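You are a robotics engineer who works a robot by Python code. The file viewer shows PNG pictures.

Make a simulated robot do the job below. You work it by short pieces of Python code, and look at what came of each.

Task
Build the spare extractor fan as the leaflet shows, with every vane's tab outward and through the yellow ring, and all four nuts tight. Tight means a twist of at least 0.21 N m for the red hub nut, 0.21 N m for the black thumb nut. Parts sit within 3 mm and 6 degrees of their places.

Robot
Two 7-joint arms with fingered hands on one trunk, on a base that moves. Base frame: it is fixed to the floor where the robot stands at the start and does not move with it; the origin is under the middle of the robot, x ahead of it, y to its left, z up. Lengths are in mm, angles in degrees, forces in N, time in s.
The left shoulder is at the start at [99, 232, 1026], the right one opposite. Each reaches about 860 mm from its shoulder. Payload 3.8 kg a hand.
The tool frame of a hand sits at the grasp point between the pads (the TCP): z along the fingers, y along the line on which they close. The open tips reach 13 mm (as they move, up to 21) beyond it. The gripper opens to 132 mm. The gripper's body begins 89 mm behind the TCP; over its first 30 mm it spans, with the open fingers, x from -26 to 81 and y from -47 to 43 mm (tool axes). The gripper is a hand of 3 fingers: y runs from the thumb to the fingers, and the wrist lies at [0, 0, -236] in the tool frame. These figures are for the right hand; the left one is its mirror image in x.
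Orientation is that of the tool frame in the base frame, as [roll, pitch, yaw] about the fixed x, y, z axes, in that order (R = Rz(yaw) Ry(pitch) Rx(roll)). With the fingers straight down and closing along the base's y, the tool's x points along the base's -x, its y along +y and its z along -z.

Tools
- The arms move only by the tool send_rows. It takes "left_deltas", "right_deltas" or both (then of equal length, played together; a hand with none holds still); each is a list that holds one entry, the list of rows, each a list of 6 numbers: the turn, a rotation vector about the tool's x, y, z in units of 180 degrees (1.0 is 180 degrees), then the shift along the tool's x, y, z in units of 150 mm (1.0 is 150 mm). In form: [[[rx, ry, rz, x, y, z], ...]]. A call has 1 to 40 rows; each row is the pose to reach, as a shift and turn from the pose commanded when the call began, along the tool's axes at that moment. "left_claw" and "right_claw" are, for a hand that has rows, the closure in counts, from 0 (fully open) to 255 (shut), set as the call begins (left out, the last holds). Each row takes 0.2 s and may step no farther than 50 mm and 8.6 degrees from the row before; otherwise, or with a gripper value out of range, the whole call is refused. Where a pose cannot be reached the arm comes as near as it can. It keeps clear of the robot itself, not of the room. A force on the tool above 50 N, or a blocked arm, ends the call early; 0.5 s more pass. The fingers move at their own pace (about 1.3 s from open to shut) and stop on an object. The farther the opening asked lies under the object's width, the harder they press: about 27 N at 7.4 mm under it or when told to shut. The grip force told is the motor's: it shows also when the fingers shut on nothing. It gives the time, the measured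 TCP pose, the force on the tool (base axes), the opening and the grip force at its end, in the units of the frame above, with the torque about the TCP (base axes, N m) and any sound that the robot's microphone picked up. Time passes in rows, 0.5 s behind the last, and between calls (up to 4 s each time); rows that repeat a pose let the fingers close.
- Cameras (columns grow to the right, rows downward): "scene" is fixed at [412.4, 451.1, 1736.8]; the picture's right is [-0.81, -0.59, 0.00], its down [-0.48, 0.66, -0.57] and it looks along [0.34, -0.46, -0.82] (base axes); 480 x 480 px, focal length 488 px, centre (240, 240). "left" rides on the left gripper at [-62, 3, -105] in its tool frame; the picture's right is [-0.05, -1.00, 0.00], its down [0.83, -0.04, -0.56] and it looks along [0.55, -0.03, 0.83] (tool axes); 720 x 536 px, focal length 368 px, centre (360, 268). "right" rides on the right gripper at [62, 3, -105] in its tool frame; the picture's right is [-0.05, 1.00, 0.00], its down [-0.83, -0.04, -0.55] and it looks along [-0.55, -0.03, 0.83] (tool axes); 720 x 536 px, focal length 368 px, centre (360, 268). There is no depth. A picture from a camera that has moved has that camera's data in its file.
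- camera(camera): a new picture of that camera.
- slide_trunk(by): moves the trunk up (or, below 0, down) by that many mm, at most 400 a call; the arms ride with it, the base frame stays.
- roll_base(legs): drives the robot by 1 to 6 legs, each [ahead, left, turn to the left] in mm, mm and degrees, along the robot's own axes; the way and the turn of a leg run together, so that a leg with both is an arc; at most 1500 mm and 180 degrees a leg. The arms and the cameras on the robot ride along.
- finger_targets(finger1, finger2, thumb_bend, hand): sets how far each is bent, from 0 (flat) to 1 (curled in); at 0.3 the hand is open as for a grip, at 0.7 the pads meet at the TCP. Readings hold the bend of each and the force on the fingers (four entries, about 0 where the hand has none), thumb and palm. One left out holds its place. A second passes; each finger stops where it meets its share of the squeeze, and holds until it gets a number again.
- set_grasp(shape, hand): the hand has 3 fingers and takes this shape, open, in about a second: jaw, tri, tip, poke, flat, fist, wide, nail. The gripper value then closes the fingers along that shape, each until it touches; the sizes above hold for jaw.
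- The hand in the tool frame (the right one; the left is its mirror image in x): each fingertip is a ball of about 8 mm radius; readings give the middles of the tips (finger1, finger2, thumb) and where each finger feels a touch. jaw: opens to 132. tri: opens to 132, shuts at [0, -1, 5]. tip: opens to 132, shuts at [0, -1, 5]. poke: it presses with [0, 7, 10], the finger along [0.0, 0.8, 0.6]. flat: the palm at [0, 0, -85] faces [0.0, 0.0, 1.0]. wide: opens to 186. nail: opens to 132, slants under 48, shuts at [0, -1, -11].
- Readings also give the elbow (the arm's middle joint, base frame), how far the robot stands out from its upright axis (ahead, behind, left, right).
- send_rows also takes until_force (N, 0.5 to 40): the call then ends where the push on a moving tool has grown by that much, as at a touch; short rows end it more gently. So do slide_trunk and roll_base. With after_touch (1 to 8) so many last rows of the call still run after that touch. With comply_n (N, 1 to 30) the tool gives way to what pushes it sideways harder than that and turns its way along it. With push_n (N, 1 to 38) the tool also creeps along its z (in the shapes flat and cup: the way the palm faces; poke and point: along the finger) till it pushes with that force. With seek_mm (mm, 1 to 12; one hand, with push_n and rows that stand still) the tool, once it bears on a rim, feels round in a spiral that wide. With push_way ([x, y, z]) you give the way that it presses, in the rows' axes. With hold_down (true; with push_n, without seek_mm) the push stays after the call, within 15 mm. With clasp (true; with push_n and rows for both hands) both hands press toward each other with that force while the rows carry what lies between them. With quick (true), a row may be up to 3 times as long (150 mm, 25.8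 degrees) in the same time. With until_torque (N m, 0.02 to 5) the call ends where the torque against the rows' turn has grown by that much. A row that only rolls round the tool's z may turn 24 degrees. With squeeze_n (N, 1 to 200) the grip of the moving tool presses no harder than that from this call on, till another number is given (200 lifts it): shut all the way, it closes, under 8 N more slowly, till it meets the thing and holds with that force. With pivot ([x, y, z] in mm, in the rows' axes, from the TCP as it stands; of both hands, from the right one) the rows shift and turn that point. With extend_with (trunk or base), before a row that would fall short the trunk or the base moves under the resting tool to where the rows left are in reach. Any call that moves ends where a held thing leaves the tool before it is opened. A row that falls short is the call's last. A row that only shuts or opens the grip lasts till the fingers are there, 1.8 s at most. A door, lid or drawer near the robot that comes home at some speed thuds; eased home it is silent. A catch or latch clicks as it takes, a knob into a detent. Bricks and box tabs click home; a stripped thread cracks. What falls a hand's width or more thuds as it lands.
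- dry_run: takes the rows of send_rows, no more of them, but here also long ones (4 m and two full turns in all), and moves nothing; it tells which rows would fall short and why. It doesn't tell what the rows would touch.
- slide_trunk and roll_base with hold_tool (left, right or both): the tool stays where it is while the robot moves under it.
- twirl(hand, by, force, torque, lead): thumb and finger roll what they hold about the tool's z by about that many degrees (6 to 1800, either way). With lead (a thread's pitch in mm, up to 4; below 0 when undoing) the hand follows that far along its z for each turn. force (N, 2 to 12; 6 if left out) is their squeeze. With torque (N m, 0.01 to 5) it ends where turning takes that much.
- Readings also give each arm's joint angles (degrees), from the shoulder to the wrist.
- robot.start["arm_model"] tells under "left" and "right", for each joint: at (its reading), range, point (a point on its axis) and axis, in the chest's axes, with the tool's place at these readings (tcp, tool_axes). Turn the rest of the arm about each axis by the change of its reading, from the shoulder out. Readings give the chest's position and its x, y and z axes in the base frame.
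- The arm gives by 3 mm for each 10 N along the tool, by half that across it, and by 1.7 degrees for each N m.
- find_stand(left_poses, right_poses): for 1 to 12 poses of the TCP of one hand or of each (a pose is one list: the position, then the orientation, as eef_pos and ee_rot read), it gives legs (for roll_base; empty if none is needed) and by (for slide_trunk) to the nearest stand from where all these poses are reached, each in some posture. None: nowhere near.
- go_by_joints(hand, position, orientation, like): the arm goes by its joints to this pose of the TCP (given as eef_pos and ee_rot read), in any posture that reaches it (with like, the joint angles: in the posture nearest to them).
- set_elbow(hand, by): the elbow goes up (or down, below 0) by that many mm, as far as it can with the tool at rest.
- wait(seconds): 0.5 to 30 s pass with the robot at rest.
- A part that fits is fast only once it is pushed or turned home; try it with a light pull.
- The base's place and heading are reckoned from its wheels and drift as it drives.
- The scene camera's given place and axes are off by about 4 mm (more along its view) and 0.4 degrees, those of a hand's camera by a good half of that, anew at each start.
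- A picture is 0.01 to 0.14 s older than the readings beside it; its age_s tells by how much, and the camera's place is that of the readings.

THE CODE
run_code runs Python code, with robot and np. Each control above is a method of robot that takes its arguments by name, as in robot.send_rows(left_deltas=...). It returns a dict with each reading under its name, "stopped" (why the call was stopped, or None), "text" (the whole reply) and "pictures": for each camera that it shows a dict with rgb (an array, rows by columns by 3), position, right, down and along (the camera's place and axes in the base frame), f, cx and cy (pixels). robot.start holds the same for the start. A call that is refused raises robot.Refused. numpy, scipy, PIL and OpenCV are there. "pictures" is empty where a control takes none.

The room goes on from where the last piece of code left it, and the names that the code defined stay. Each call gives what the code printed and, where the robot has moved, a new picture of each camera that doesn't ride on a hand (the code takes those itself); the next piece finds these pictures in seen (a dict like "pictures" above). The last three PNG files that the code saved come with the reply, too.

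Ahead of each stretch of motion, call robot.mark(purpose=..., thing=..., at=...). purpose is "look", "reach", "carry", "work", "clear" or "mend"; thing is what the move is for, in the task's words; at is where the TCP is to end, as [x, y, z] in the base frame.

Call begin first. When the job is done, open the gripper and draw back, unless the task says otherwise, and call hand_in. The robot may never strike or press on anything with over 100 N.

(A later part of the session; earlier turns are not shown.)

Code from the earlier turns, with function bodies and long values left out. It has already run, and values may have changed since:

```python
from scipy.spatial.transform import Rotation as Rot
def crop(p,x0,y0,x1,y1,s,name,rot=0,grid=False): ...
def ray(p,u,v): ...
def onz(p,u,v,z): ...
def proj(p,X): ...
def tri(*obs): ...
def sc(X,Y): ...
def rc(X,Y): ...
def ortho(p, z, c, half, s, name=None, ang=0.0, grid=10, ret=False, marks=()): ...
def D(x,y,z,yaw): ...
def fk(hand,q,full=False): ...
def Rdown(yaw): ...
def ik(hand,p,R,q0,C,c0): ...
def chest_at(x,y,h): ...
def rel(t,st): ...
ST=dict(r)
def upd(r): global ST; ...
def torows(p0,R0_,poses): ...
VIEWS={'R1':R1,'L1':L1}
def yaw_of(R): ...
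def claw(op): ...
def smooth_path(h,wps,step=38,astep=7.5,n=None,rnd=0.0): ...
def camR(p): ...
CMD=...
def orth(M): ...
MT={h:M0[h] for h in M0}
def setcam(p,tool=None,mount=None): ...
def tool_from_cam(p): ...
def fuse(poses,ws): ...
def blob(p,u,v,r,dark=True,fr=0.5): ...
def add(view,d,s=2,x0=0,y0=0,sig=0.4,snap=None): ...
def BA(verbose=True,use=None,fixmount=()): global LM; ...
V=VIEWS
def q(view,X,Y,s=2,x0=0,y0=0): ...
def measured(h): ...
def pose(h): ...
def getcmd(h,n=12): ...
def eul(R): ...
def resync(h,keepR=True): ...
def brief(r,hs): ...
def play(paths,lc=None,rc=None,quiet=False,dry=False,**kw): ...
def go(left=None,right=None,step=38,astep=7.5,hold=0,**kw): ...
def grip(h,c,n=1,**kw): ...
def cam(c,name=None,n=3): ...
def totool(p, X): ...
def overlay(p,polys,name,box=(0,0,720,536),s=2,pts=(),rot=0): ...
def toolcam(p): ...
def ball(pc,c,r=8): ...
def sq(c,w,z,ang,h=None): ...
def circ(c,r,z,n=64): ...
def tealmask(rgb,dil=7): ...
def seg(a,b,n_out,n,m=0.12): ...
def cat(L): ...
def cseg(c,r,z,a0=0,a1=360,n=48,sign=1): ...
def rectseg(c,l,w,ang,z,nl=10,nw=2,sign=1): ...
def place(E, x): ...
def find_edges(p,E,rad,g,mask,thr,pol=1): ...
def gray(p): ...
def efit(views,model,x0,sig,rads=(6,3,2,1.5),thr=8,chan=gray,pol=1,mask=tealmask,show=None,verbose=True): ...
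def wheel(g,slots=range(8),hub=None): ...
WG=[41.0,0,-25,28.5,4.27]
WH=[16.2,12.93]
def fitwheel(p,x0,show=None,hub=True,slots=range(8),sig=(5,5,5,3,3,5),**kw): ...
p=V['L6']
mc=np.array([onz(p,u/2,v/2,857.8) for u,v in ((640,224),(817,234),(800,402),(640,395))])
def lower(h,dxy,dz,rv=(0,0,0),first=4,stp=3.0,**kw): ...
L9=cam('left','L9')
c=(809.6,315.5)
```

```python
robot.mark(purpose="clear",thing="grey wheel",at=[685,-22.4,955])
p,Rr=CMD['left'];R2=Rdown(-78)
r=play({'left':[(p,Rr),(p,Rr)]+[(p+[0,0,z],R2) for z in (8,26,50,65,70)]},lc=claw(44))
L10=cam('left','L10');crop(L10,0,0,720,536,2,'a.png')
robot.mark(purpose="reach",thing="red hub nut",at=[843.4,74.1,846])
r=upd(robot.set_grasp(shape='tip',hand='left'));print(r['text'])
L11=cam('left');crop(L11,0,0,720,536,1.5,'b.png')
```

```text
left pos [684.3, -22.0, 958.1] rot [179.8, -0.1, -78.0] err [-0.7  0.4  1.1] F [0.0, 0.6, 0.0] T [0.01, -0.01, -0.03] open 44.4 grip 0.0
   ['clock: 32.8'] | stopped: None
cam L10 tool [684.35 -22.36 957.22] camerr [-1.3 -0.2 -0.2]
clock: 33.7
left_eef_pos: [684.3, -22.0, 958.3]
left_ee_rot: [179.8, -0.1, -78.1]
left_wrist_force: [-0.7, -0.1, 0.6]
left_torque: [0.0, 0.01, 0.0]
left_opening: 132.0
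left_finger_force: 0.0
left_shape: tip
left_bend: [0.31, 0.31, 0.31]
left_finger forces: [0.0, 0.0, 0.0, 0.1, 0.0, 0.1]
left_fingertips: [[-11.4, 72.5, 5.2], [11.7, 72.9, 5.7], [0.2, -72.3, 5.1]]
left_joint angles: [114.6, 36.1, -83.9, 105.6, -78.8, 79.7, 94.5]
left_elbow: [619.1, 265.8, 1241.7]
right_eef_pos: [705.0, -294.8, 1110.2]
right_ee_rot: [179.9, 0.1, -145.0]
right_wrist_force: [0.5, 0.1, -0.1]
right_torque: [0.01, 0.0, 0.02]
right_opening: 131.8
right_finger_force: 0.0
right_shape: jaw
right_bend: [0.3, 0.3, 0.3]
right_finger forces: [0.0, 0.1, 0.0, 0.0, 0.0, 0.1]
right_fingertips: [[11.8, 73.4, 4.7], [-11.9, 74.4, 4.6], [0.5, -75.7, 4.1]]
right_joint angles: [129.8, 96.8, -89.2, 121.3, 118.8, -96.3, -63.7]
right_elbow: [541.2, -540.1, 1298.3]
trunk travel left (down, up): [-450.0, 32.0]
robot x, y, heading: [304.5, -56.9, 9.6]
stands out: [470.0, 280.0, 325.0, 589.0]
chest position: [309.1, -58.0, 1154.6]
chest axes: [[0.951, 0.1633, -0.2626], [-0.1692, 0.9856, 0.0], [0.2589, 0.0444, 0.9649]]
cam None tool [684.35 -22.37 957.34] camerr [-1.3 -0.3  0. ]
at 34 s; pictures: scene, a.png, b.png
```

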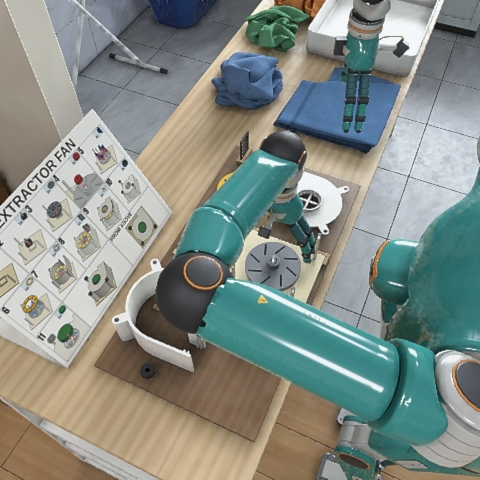

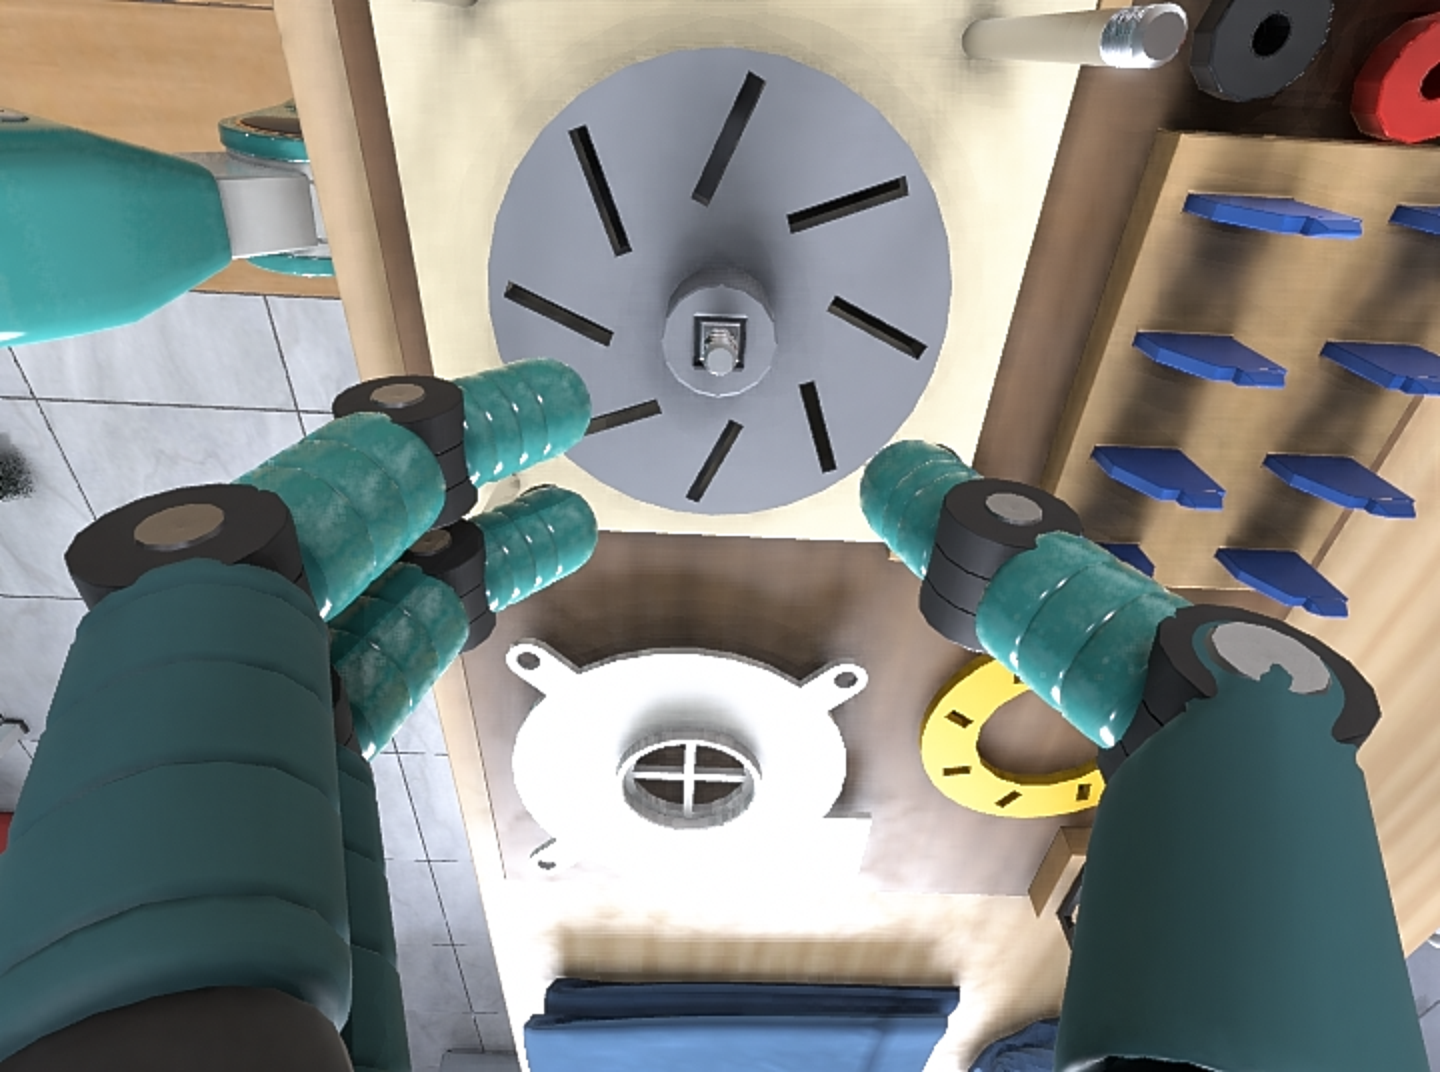

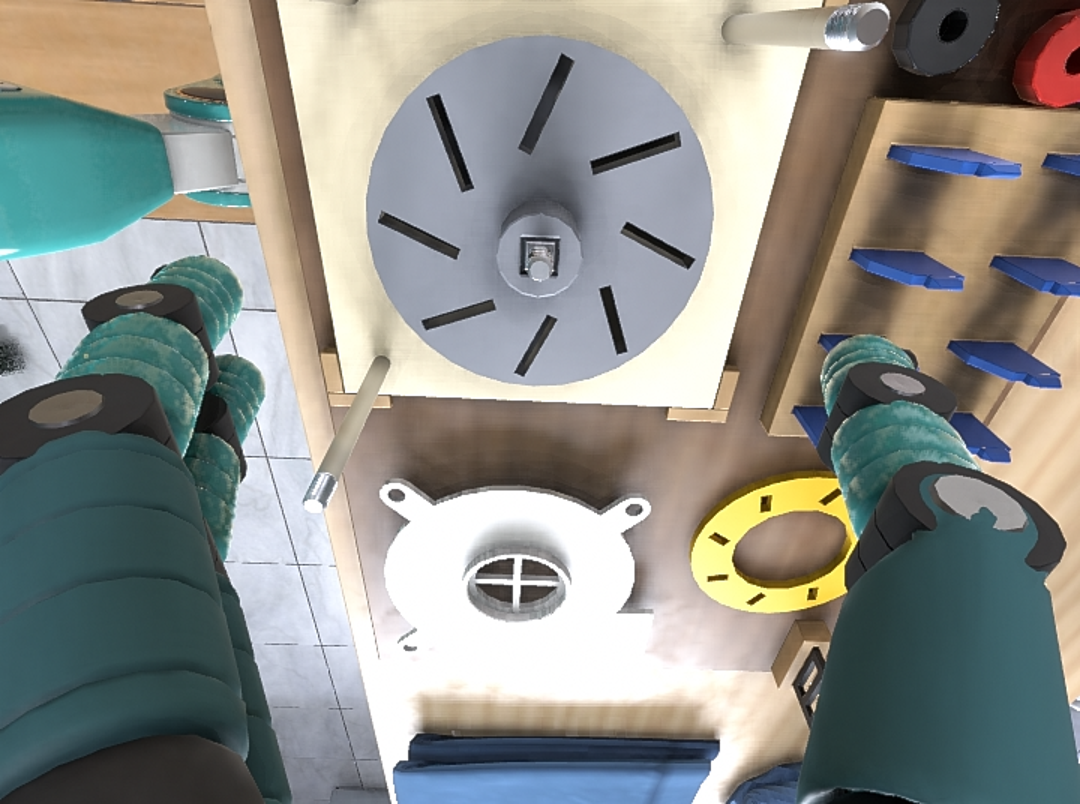

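```python
VIEWS['L11']=L11
add('L11',dict(covB=(395,495),covC=(634,509),cross=(517,581),p3=(872,25),p1=(313,506)),1.5,sig=0.6)
add('L11',dict(r6=(829,496),r5=(767,503),r4=(718,539),r3=(717,578),r2=(756,599),r1=(812,594)),1.5,sig=0.4,snap=9)
add('L11',dict(n1=(953,26)),1.5,sig=0.5,snap=15)
BA(False)
xw=fitwheel(V['L11'],[683.6,-22.3,873,0,0,12.2]);print(LM['red'],LM['n1'])
r=go(left=[((828,62,957),-78),((844.6,74.6,935),-78),((844.6,74.6,895),-78)],lc=claw(38))
print(r['left_fingertips'])
L12=cam('left','L12');crop(L12,0,0,720,536,2,'a.png')
```

```text
fit [683.46 -21.45 872.94   0.28  -0.11  12.4 ] 
  +- [0.03 0.06 0.2  0.19 0.2  0.05] n 207 / 208 mad 0.08
[842.88  74.46 846.04] [796.38  71.91 846.47]
left pos [844.3, 74.7, 895.1] rot [179.8, -0.1, -78.1] err [-0.3  0.1  0.1] F [0.3, -0.8, 0.5] T [-0.01, 0.02, -0.03] open 39.0 grip 2.4
   ['clock: 35.8'] | stopped: None
[[-12.2, 24.6, 4.3], [11.7, 24.5, 3.9], [0.3, -27.8, 2.6]]
cam L12 tool [843.8   74.63 894.81] camerr [-2.   0.  -0.6]
at 36 s; pictures: scene, a.png
```

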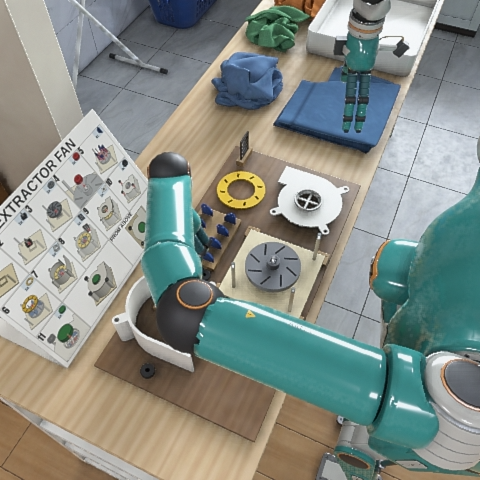

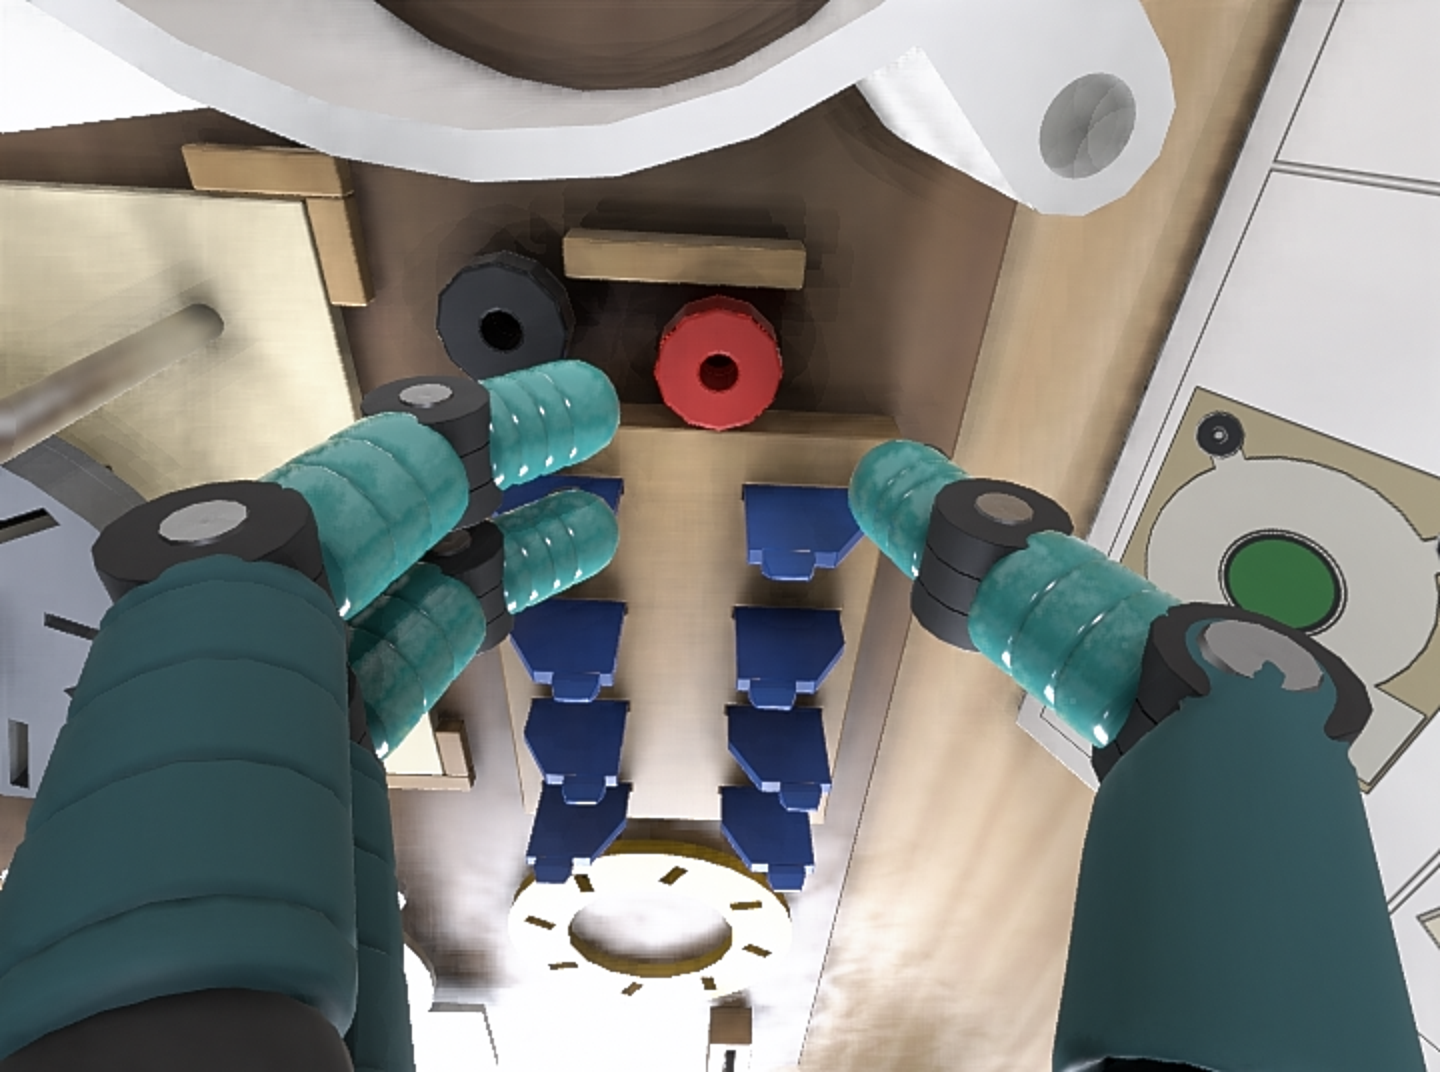

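```python
print(r['left_finger forces'],r.get('left_touch'))
add('L12',dict(red=(719,372),n1=(502,331)),sig=0.5,snap=13)
add('L12',dict(r6=(672,875),r7=(746,905),r0=(756,950),r1=(710,984),r2=(632,989),r3=(563,965),r4=(539,922)),sig=0.5,snap=9)
add('L12',dict(h2=(1087,125),rk1=(908,441),st0=(563,238),st1=(806,250),st2=(804,289),st3=(564,276)),sig=0.8)
add('L11',dict(rk0=(882,99)),1.5,sig=0.8);add('L6',dict(rk0=(1209,141)),sig=0.8);add('L8',dict(rk0=(1232,146)),sig=0.8);add('R1',dict(rk0=(972,440),rk1=(957,567),rk2=(752,581),rk3=(744,454)),sig=0.8)
add('R2',dict(rk0=(1084,623),rk2=(819,667),rk3=(885,551)),sig=1)
add('R1',dict(st0=(1027,466),st1=(1021,528),st2=(1009,527),st3=(1015,466)),sig=1)
BA()
red=LM['red'];print(red)
def tray(X,c): 
    a=np.radians(12.3);d=np.array(X)-[c[0],c[1],0];return np.array([d[0]*np.cos(a)+d[1]*np.sin(a),-d[0]*np.sin(a)+d[1]*np.cos(a),d[2]])
for k in ('n1','rk0','rk1','rk2','rk3','st0','st1','st2','st3','h2'): print(k,tray(LM[k],red))
ortho(V['L12'],846,red,(65,50),9,'a.png',ang=12.3,grid=5)
```

```text
[0.0, 0.0, 0.0, 0.0, 0.0, 0.1] None
L1 d [-0.05  0.13 -0.03  0.   -0.04 -0.03] rms 0.36 [('k2', array([1.92, 0.12]))]
L11 d [ 0.01  0.24  0.09  0.05 -0.01 -0.05] rms 0.39 [('rk0', array([1.74, 0.41]))]
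L12 d [ 0.01 -0.57  0.14 -0.04  0.   -0.03] rms 0.09 []
L2 d [ 0.2   0.35  0.08  0.06 -0.01 -0.03] rms 0.19 []
L3 d [ 0.01 -0.06  0.05 -0.02  0.02  0.03] rms 0.24 []
L4 d [-0.31 -0.45 -0.3  -0.03  0.01 -0.  ] rms 0.21 []
L5 d [ 0.4   0.23 -0.21 -0.    0.01  0.06] rms 0.42 []
L6 d [ 0.36  0.2  -0.02 -0.04 -0.03 -0.03] rms 0.28 []
L7 d [-0.41 -0.39  0.45  0.    0.   -0.07] rms 0.3 [('k1', array([-1.26, -0.24]))]
L8 d [-0.13  0.28 -0.33 -0.01 -0.02  0.21] rms 0.22 []
R1 d [ 0.31 -0.19 -0.12 -0.05  0.02  0.01] rms 0.48 [('rk0', array([ 0.26, -2.  ])), ('rk3', array([ 0.02, -1.43])), ('st0', array([ 1.08, -0.93])), ('st3', array([ 1.01, -0.94]))]
R2 d [-0.41  0.16  0.18  0.06  0.03  0.02] rms 0.56 [('rk2', array([-0.59,  1.7 ])), ('rk3', array([-0.68,  2.21]))]
S d [ 0.88  3.27  7.64  0.25 -0.05  0.28] rms 0.25 [('c1', array([ 0.36, -1.22]))]
mount [ 1.45  0.46  0.93 -0.02  0.06  0.1  -0.39  1.35 -0.62  0.12  0.32 -0.1 ] 
+- [0.61 0.68 1.53 0.1  0.1  0.09 1.14 1.13 1.53 0.14 0.14 0.12]
[842.88  74.67 845.8 ]
n1 [-45.97   7.33 846.46]
rk0 [-57.87 -14.37 842.88]
rk1 [ 44.96 -15.67 843.28]
rk2 [  42.43 -161.65  841.54]
rk3 [ -56.88 -159.85  834.76]
st0 [-32.76  25.24 840.84]
st1 [ 16.53  25.59 842.53]
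st2 [ 17.11  17.45 840.92]
st3 [-33.21  17.55 840.27]
h2 [ 37.37  54.   908.36]
at 36 s; pictures: a.png
```

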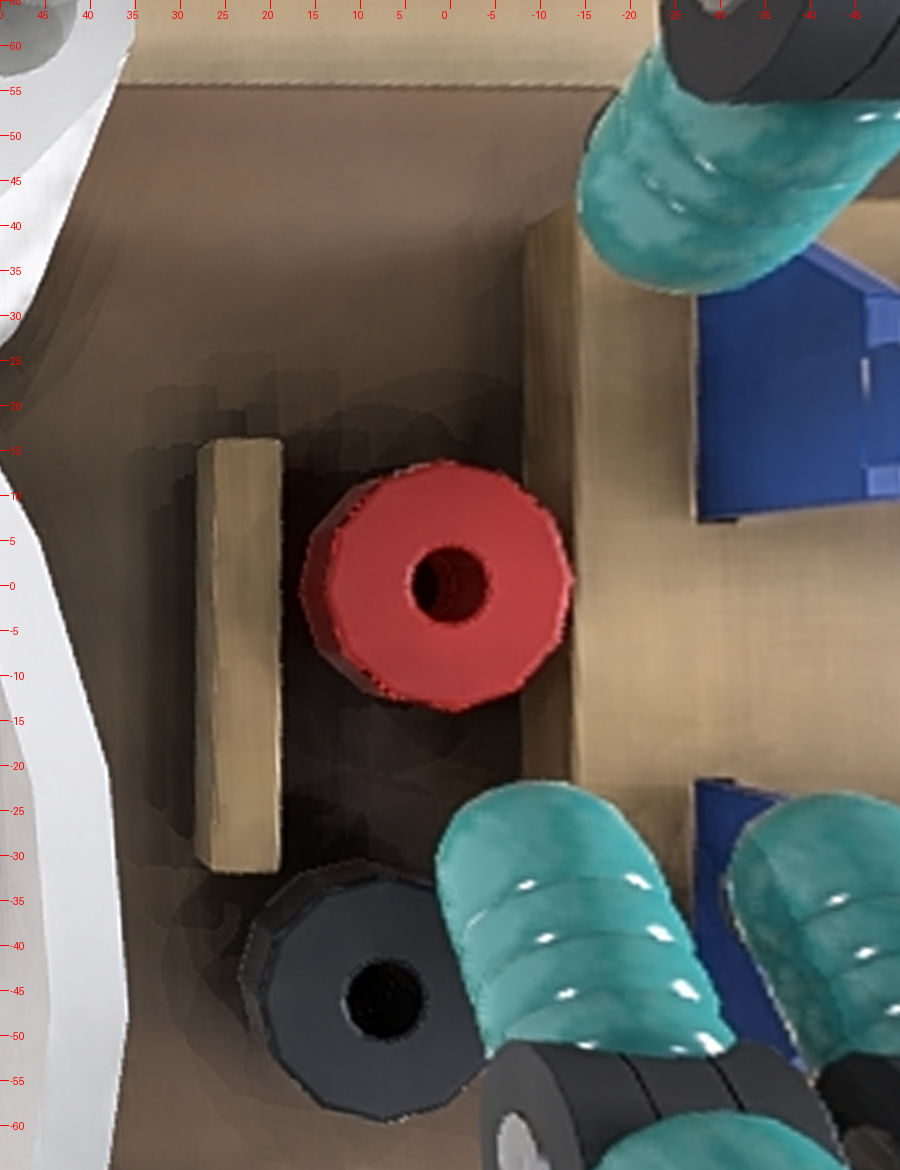

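```python
print(r['left_bend'])
r=go(left=[((841.3,80.9,878),-82.7)],squeeze_n=12)
r=upd(robot.finger_targets(finger1=0.08,hand='left'));brief(r,['left']);print(r['left_fingertips'],r['left_bend'],r['left_finger forces'])
L13=cam('left','L13');crop(L13,0,0,720,536,2,'a.png')
```

```text
[0.6, 0.6, 0.57]
left pos [841.1, 81.0, 879.3] rot [179.8, -0.1, -82.8] err [-0.2  0.1  1.3] F [0.2, 0.4, 0.4] T [0.0, 0.0, -0.01] open 38.3 grip 0.0
   ['clock: 36.8'] | stopped: None
left pos [841.0, 80.8, 879.2] rot [179.8, -0.1, -82.8] err [-0.3 -0.1  1.2] F [-0.3, -0.3, 0.0] T [0.0, 0.03, -0.02] open 71.5 grip 0.2
   ['clock: 38.1'] | stopped: None
[[-12.0, 57.3, 6.4], [11.2, 26.0, 4.9], [-0.2, -28.3, 3.1]] [0.4, 0.59, 0.58] [0.0, 0.0, 0.0, 0.1, 0.0, 0.0]
cam L13 tool [840.54  80.86 878.4 ] camerr [-1.8 -0.   0.2]
at 38 s; pictures: scene, a.png
```

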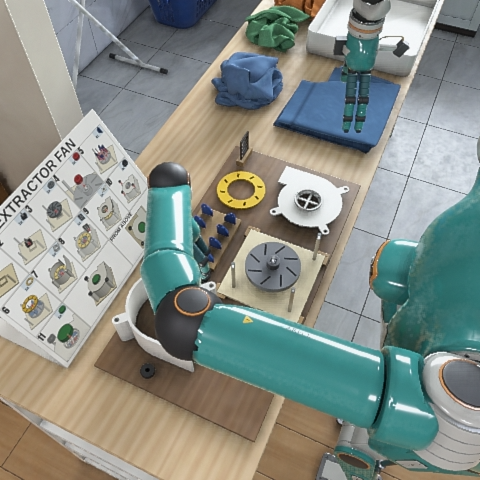

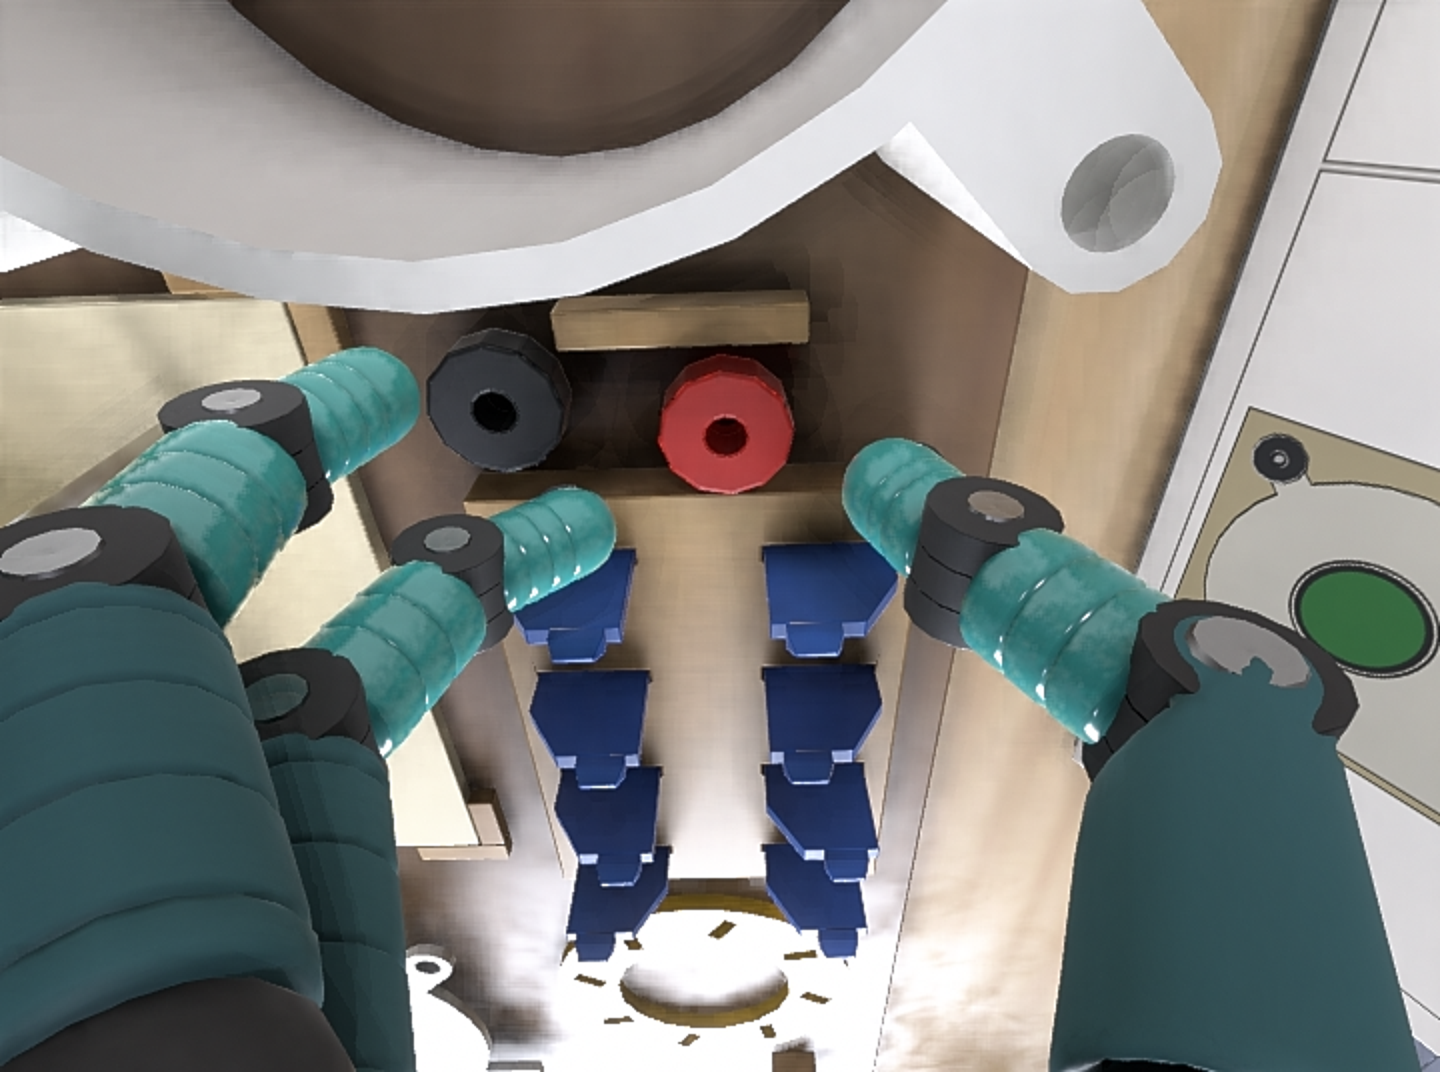

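```python
print(r['text'])
x=robot.dry_run(left_deltas=[[[0,0,0,0,0,0]]]);print(x['text'])
L14=cam('left');pc=toolcam(L14)
overlay(pc,[ball(pc,c) for c in ST['left_fingertips']],'a.png',(60,120,540,360),3)
```

```text
clock: 38.1
left_eef_pos: [841.0, 80.8, 879.2]
left_ee_rot: [179.8, -0.1, -82.8]
left_wrist_force: [-0.3, -0.3, 0.0]
left_mean force: [-0.17, -0.43, -0.24]
left_torque: [0.0, 0.03, -0.02]
left_opening: 71.5
left_finger_force: 0.2
left_shape: fingers
left_bend: [0.4, 0.59, 0.58]
left_finger forces: [0.0, 0.0, 0.0, 0.1, 0.0, 0.0]
left_fingertips: [[-12.0, 57.3, 6.4], [11.2, 26.0, 4.9], [-0.2, -28.3, 3.1]]
left_joint angles: [103.1, 34.4, -86.7, 71.0, -83.2, 78.2, 54.7]
left_elbow: [623.2, 276.8, 1172.8]
right_eef_pos: [704.9, -294.8, 1110.4]
right_ee_rot: [179.9, 0.1, -145.0]
right_wrist_force: [0.2, 0.6, -0.2]
right_mean force: [0.01, -0.03, 0.0]
right_torque: [-0.01, 0.01, -0.02]
right_opening: 131.8
right_finger_force: 0.2
right_shape: jaw
right_bend: [0.3, 0.3, 0.3]
right_finger forces: [0.0, 0.0, 0.1, 0.0, 0.0, 0.1]
right_fingertips: [[11.8, 73.4, 4.7], [-11.9, 74.4, 4.6], [0.5, -75.7, 4.1]]
right_joint angles: [129.8, 96.8, -89.2, 121.2, 118.8, -96.3, -63.7]
right_elbow: [541.2, -540.1, 1298.3]
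trunk travel left (down, up): [-450.0, 32.0]
robot x, y, heading: [304.5, -56.9, 9.6]
stands out: [625.0, 280.0, 352.0, 589.0]
chest position: [309.1, -58.0, 1154.6]
chest axes: [[0.951, 0.1633, -0.2626], [-0.1692, 0.9856, 0.0], [0.2589, 0.0444, 0.9649]]
every row is in reach
left fingertips at the last pose, as now bent (base frame): [[783.0, 85.0, 872.0], [817.0, 65.0, 873.0], [869.0, 84.0, 874.0]]
cam None tool [840.54  80.86 878.4 ] camerr [-1.8 -0.   0.2]
at 38 s; pictures: scene, a.png
```

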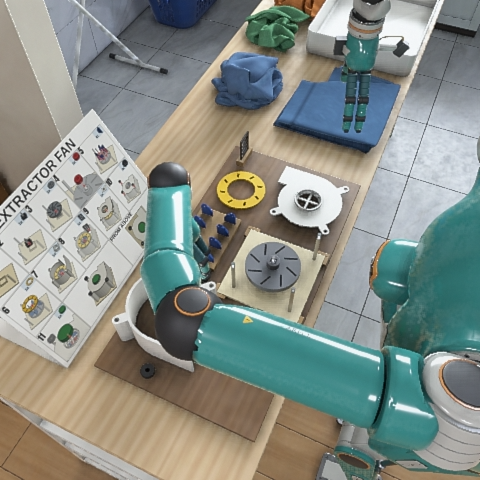

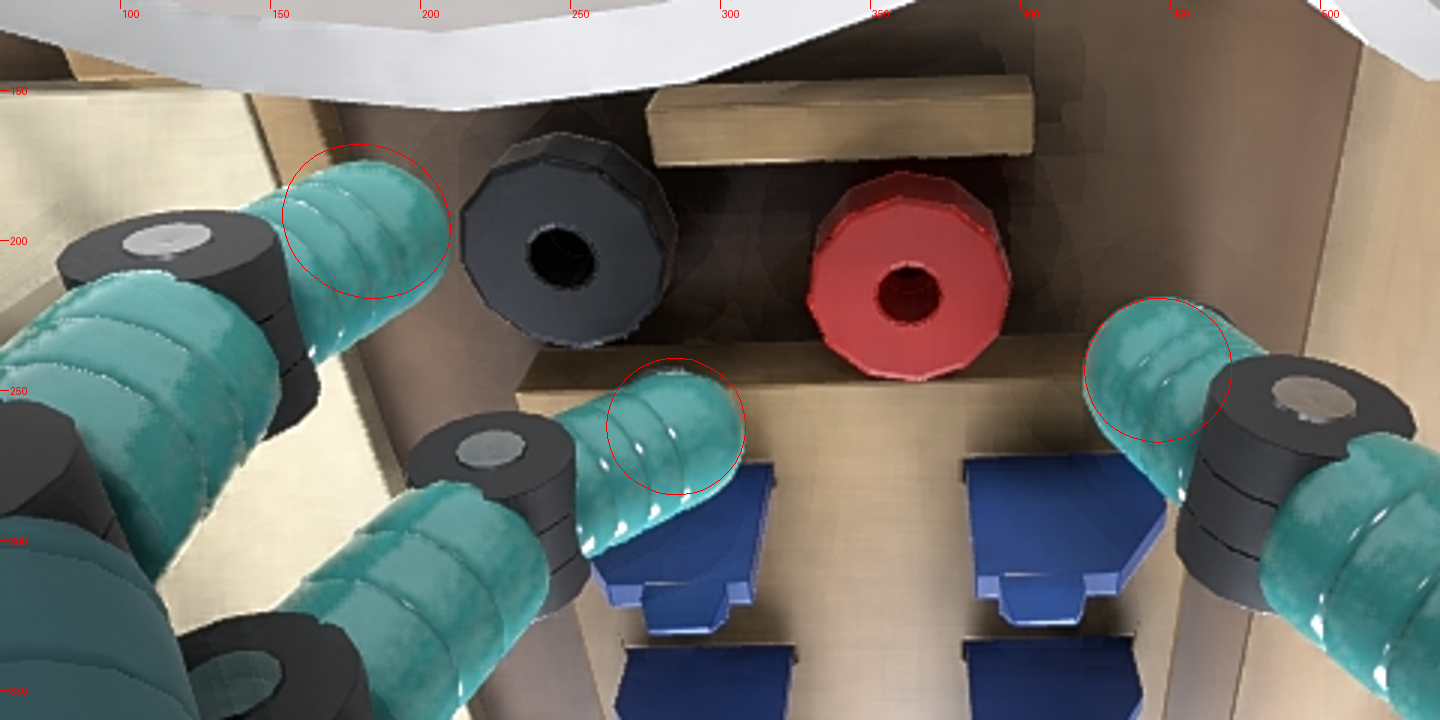

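```python
r=upd(robot.finger_targets(finger1=0.05,hand='left'));brief(r,['left']);print(r['left_fingertips'],r['left_bend'],r['left_finger forces'])
L14=cam('left');crop(L14,0,0,720,536,1.5,'a.png')
```

```text
left pos [841.0, 80.9, 879.2] rot [179.8, -0.1, -82.8] err [-0.3  0.   1.2] F [0.3, 1.5, 0.0] T [0.01, -0.01, -0.01] open 95.9 grip 0.0
   ['clock: 39.4'] | stopped: None
[[-12.7, 82.5, -1.3], [11.2, 26.0, 4.9], [-0.2, -28.3, 3.1]] [0.23, 0.59, 0.58] [0.1, 0.0, 0.0, 0.1, 0.1, 0.0]
cam None tool [840.58  80.88 878.43] camerr [-1.7 -0.   0.3]
at 39 s; pictures: scene, a.png
```

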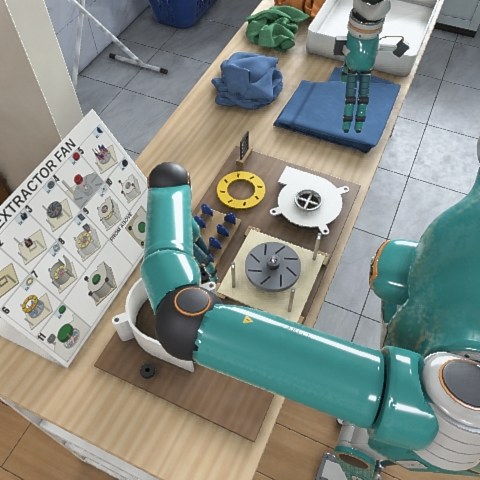

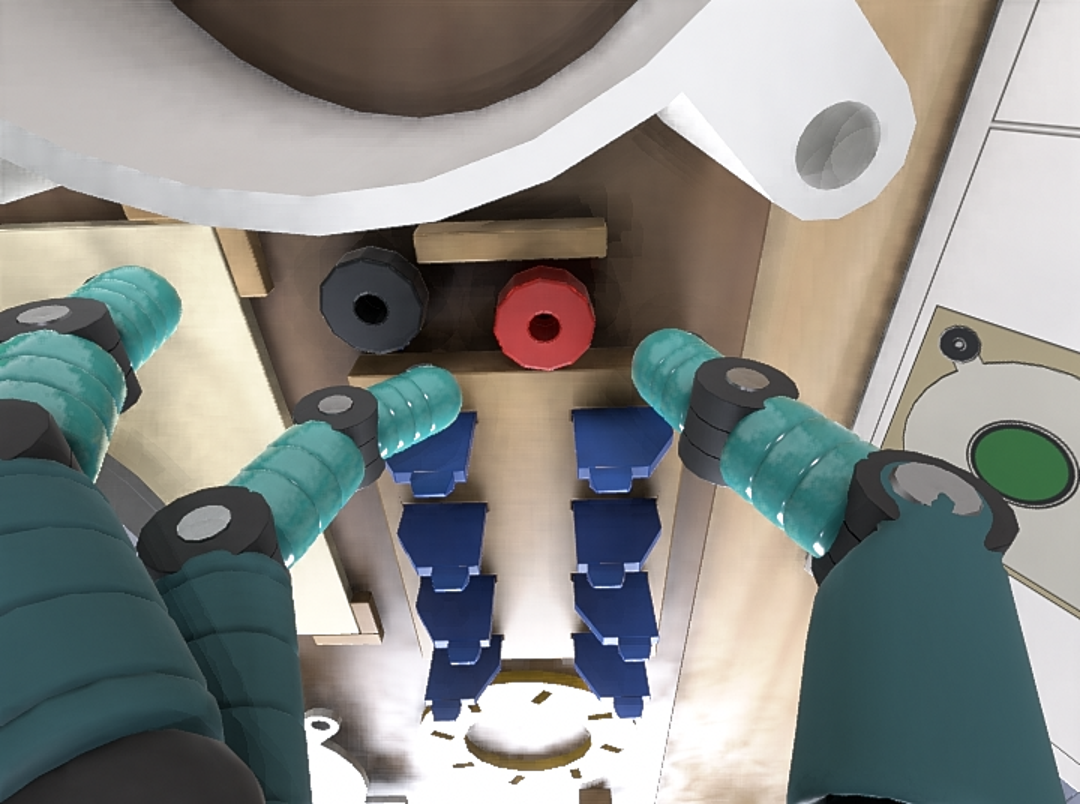

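```python
r=upd(robot.finger_targets(finger1=0.08,hand='left'));print(r['left_fingertips'],r['left_bend'],r['left_finger forces'])
add('L13',dict(red=(726,436),n1=(495,412)),sig=0.5,snap=14)
add('L13',dict(r6=(722,929),r7=(800,955),r0=(816,997),r4=(590,979),r3=(619,1020)),sig=0.6,snap=9)
add('L13',dict(h2=(1118,193),st2=(809,342),st3=(556,350),rk0=(466,501)),sig=0.8)
BA(False)
def adjtool(p):
    mp,mR=MT[p['hand']];Rr=camR(p)@mR.T;return p['position']-Rr@mp,Rr
t,Rr=adjtool(V['L13']);print(t,totool(V['L13'],LM['red']))
tips=np.array(r['left_fingertips'])@Rr.T+t
print([tray(x,LM['red']) for x in tips],tray(LM['rk0'],LM['red']))
if r['left_fingertips'][0][2]<-6:
    r=lower('left',(0,0),32.5,stp=5,until_force=4)
    print(r['left_finger forces'])
    L15=cam('left','L15');crop(L15,0,0,720,536,2,'a.png')
```

```text
[[-11.8, 90.9, -4.1], [11.2, 26.0, 4.9], [-0.2, -28.3, 3.1]] [0.14, 0.59, 0.58] [0.0, 0.0, 0.0, 0.0, 0.0, 0.0]
[840.79  80.85 878.48] [ 6.3  -1.23 32.6 ]
[array([-90.07,  26.36, 882.71]), array([-27.52,  -2.4 , 873.64]), array([ 27.59,   4.08, 875.34])] [-57.92 -14.46 843.27]
at 41 s; pictures: scene
```

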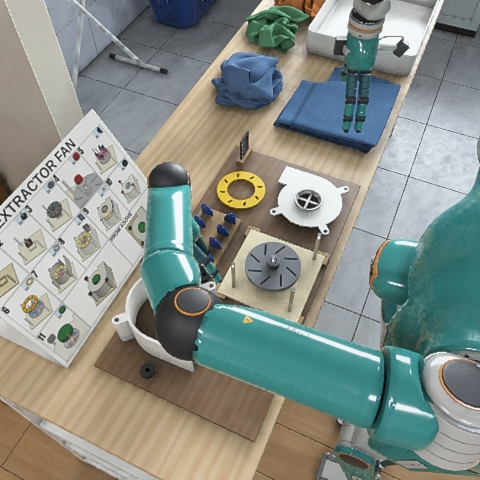

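```python
def tw(dx,dy,ang=12.3):
    a=np.radians(ang);return np.array([dx*np.cos(a)-dy*np.sin(a),dx*np.sin(a)+dy*np.cos(a)])
r=lower('left',tw(3.5,-1.3),32.8,stp=5,until_force=4)
print(r['left_finger forces'],r.get('left_touch'))
L15=cam('left','L15');crop(L15,0,0,720,536,2,'a.png')
```

```text
left pos [843.8, 79.6, 845.5] rot [179.8, -0.1, -82.8] err [-1.3 -0.7 -0. ] F [0.1, -0.9, -0.3] T [0.0, 0.02, 0.02] open 110.9 grip 0.1
   ['clock: 42.7'] | stopped: None
[0.1, 0.0, 0.0, 0.1, 0.0, 0.1] None
cam L15 tool [844.24  80.38 845.29] camerr [-1.4  0.8 -0.6]
at 43 s; pictures: scene, a.png
```

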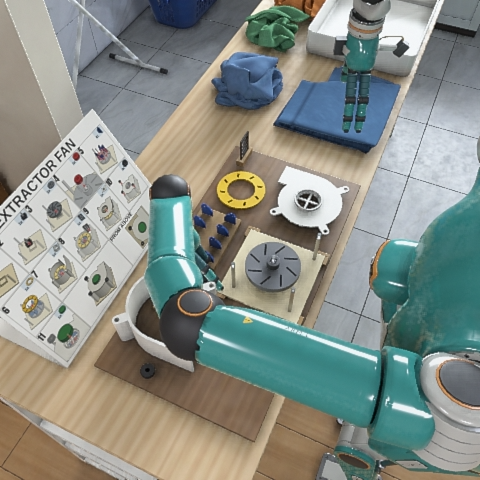

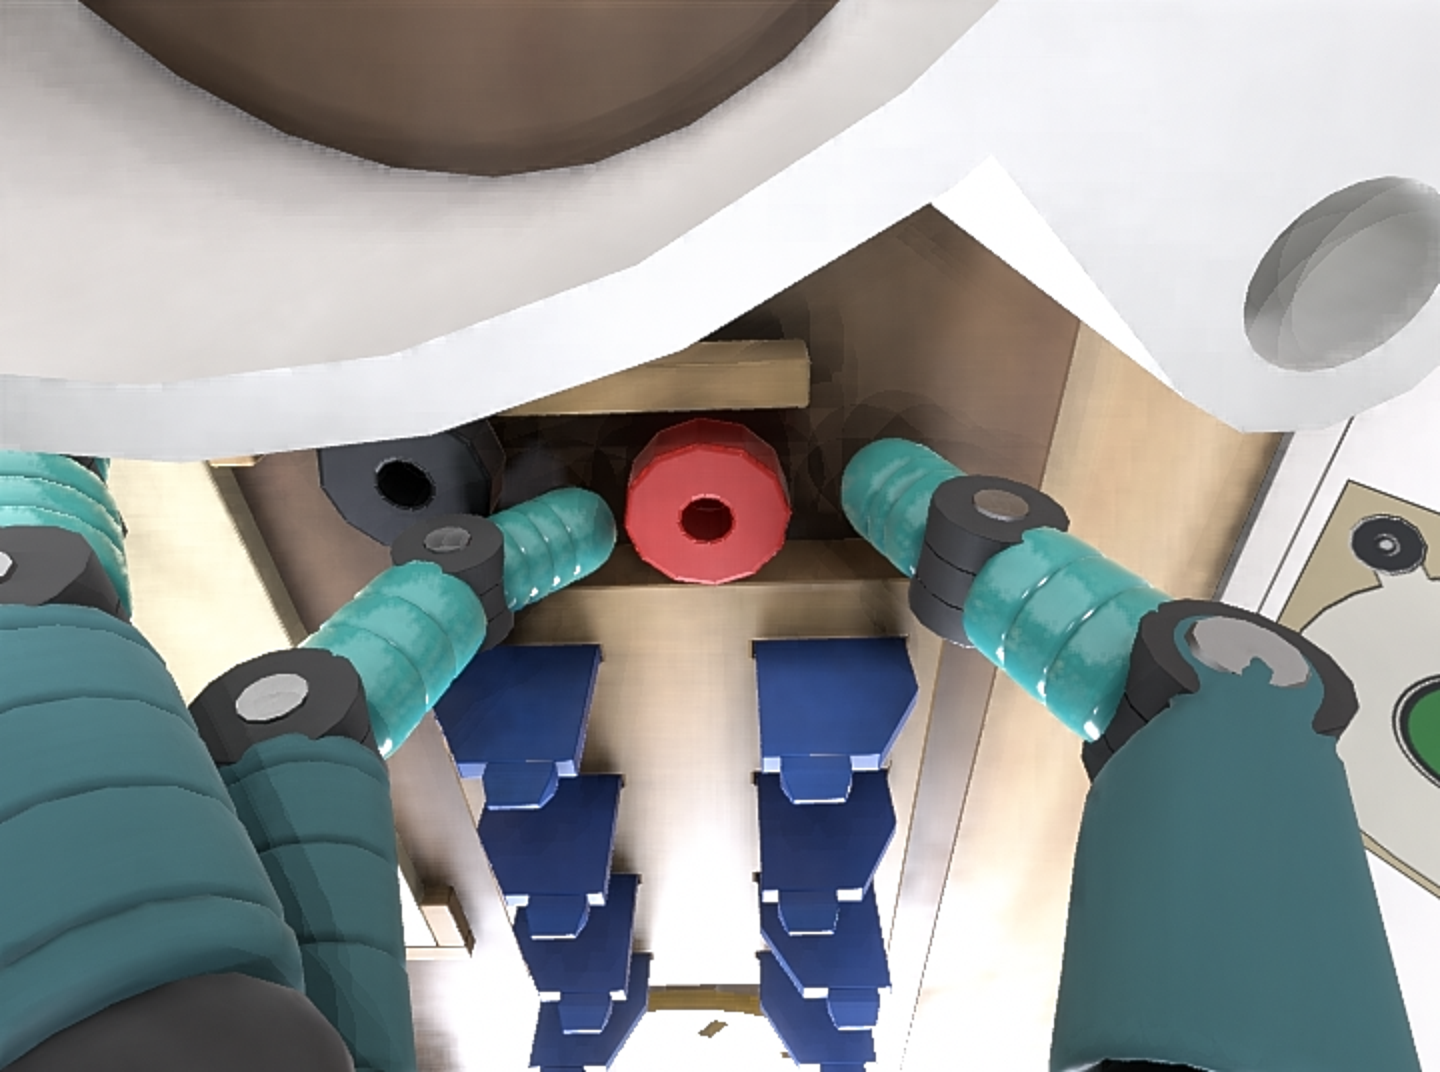

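```python
r=upd(robot.finger_targets(finger2=0.72,thumb_bend=0.72,hand='left'));brief(r,['left']);print(r['left_fingertips'],r['left_bend'],r['left_finger forces'],r.get('left_touch'))
L16=cam('left','L16');crop(L16,180,130,540,400,4,'a.png')
```

```text
left pos [844.9, 79.3, 847.1] rot [179.8, -0.1, -82.8] err [-0.2 -1.   1.6] F [0.3, -0.3, 1.0] T [-0.01, 0.0, 0.0] open 99.4 grip 5.6
   ['clock: 43.7'] | stopped: None
[[-12.5, 96.4, -7.6], [11.6, 22.5, 6.9], [-0.1, -16.8, 5.0]] [0.08, 0.61, 0.67] [0.1, 5.5, 0.0, 0.1, 5.8, 0.1] [None, [9.0, 16.3, 7.2], [2.5, -10.2, 4.3]]
cam L16 tool [844.86  79.84 846.33] camerr [-0.5 -0.5  1.1]
at 44 s; pictures: scene, a.png
```

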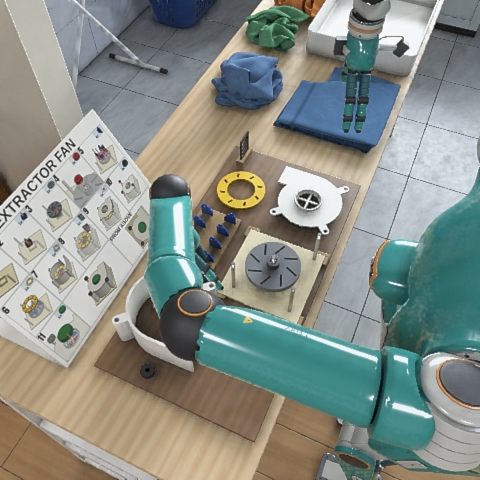

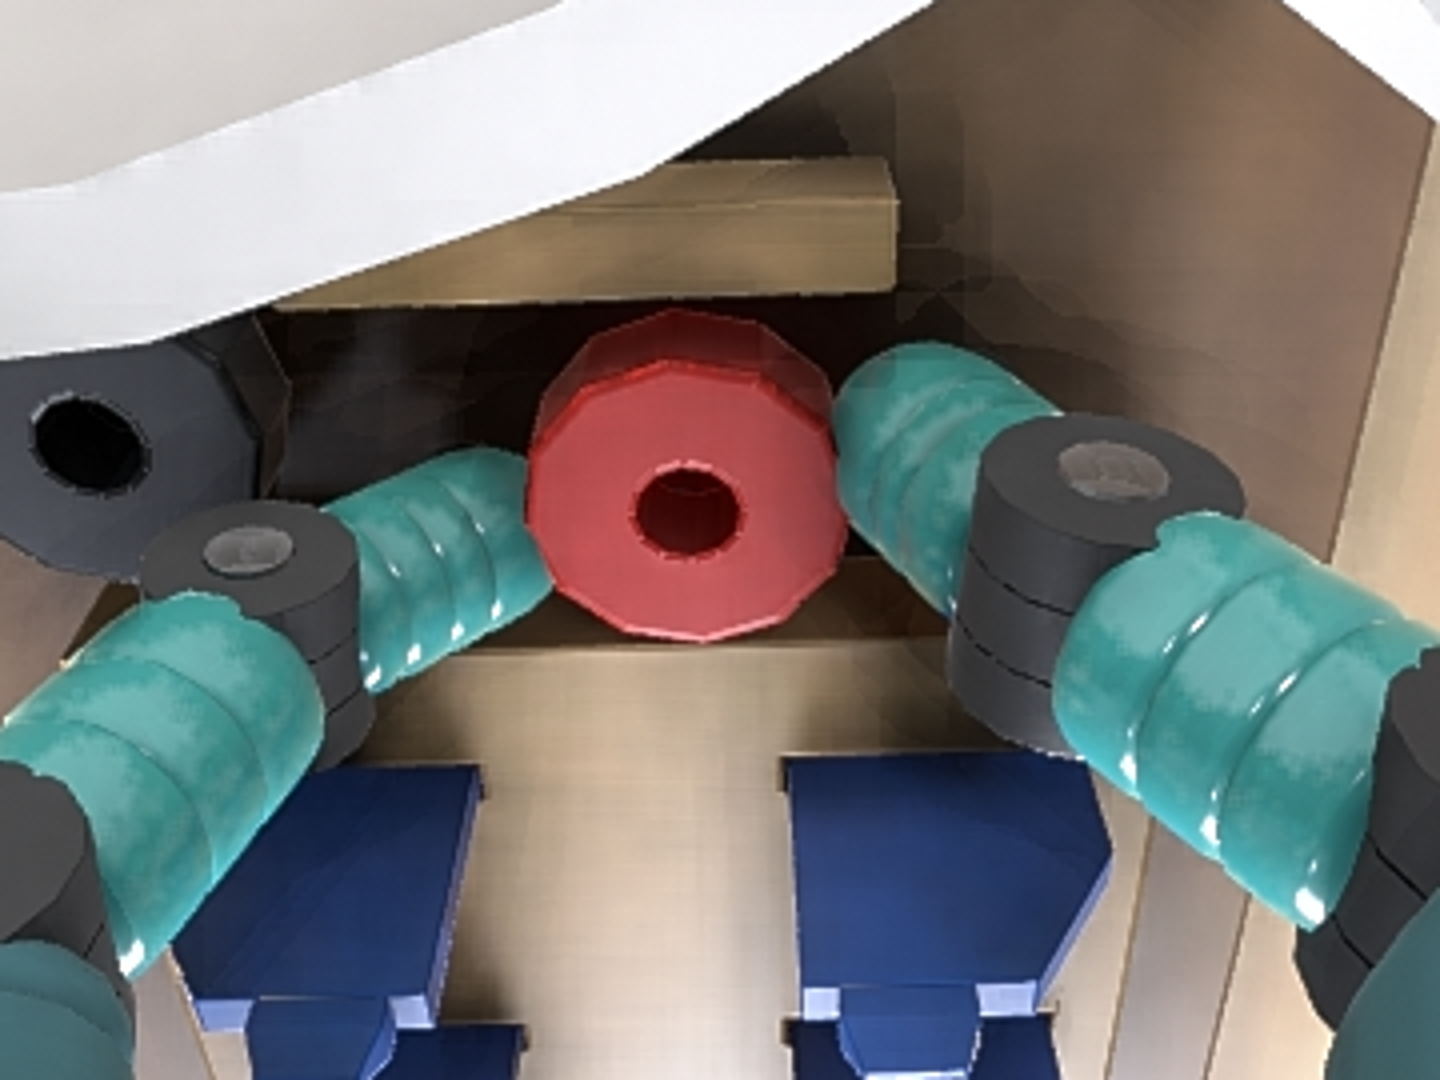

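```python
robot.mark(purpose="carry",thing="red hub nut",at=[685.5,-15.6,912])
yw=-78;Rr=Rdown(yw);tgt=np.array([683.4,-21.8,0])-Rr@np.array([5.7,2.8,0])+[0.7,0,0]
p=CMD['left'][0]
r=go(left=[(p+[0,0,20],-82.8),(p+[0,0,92],-82.8),((820,66,957),-82),((tgt[0]+12,tgt[1]+8,957),yw),((tgt[0],tgt[1],943),yw),((tgt[0],tgt[1],923),yw)],step=32)
print(r['left_fingertips'],r['left_finger forces'])
L17=cam('left','L17');crop(L17,0,0,720,536,2,'a.png')
```

```text
left pos [685.3, -16.2, 923.3] rot [-180.0, -0.2, -78.1] err [-0.4 -0.6  0.3] F [-0.6, -0.5, -0.7] T [0.0, -0.03, 0.01] open 99.3 grip 5.7
   ['clock: 46.6'] | stopped: None
[[-12.5, 96.4, -7.6], [11.6, 22.5, 6.9], [-0.1, -16.2, 4.8]] [0.0, 5.8, 0.1, 0.1, 5.7, 0.1]
cam L17 tool [684.98 -16.05 923.25] camerr [-1.6 -0.7  0.5]
at 47 s; pictures: scene, a.png
```

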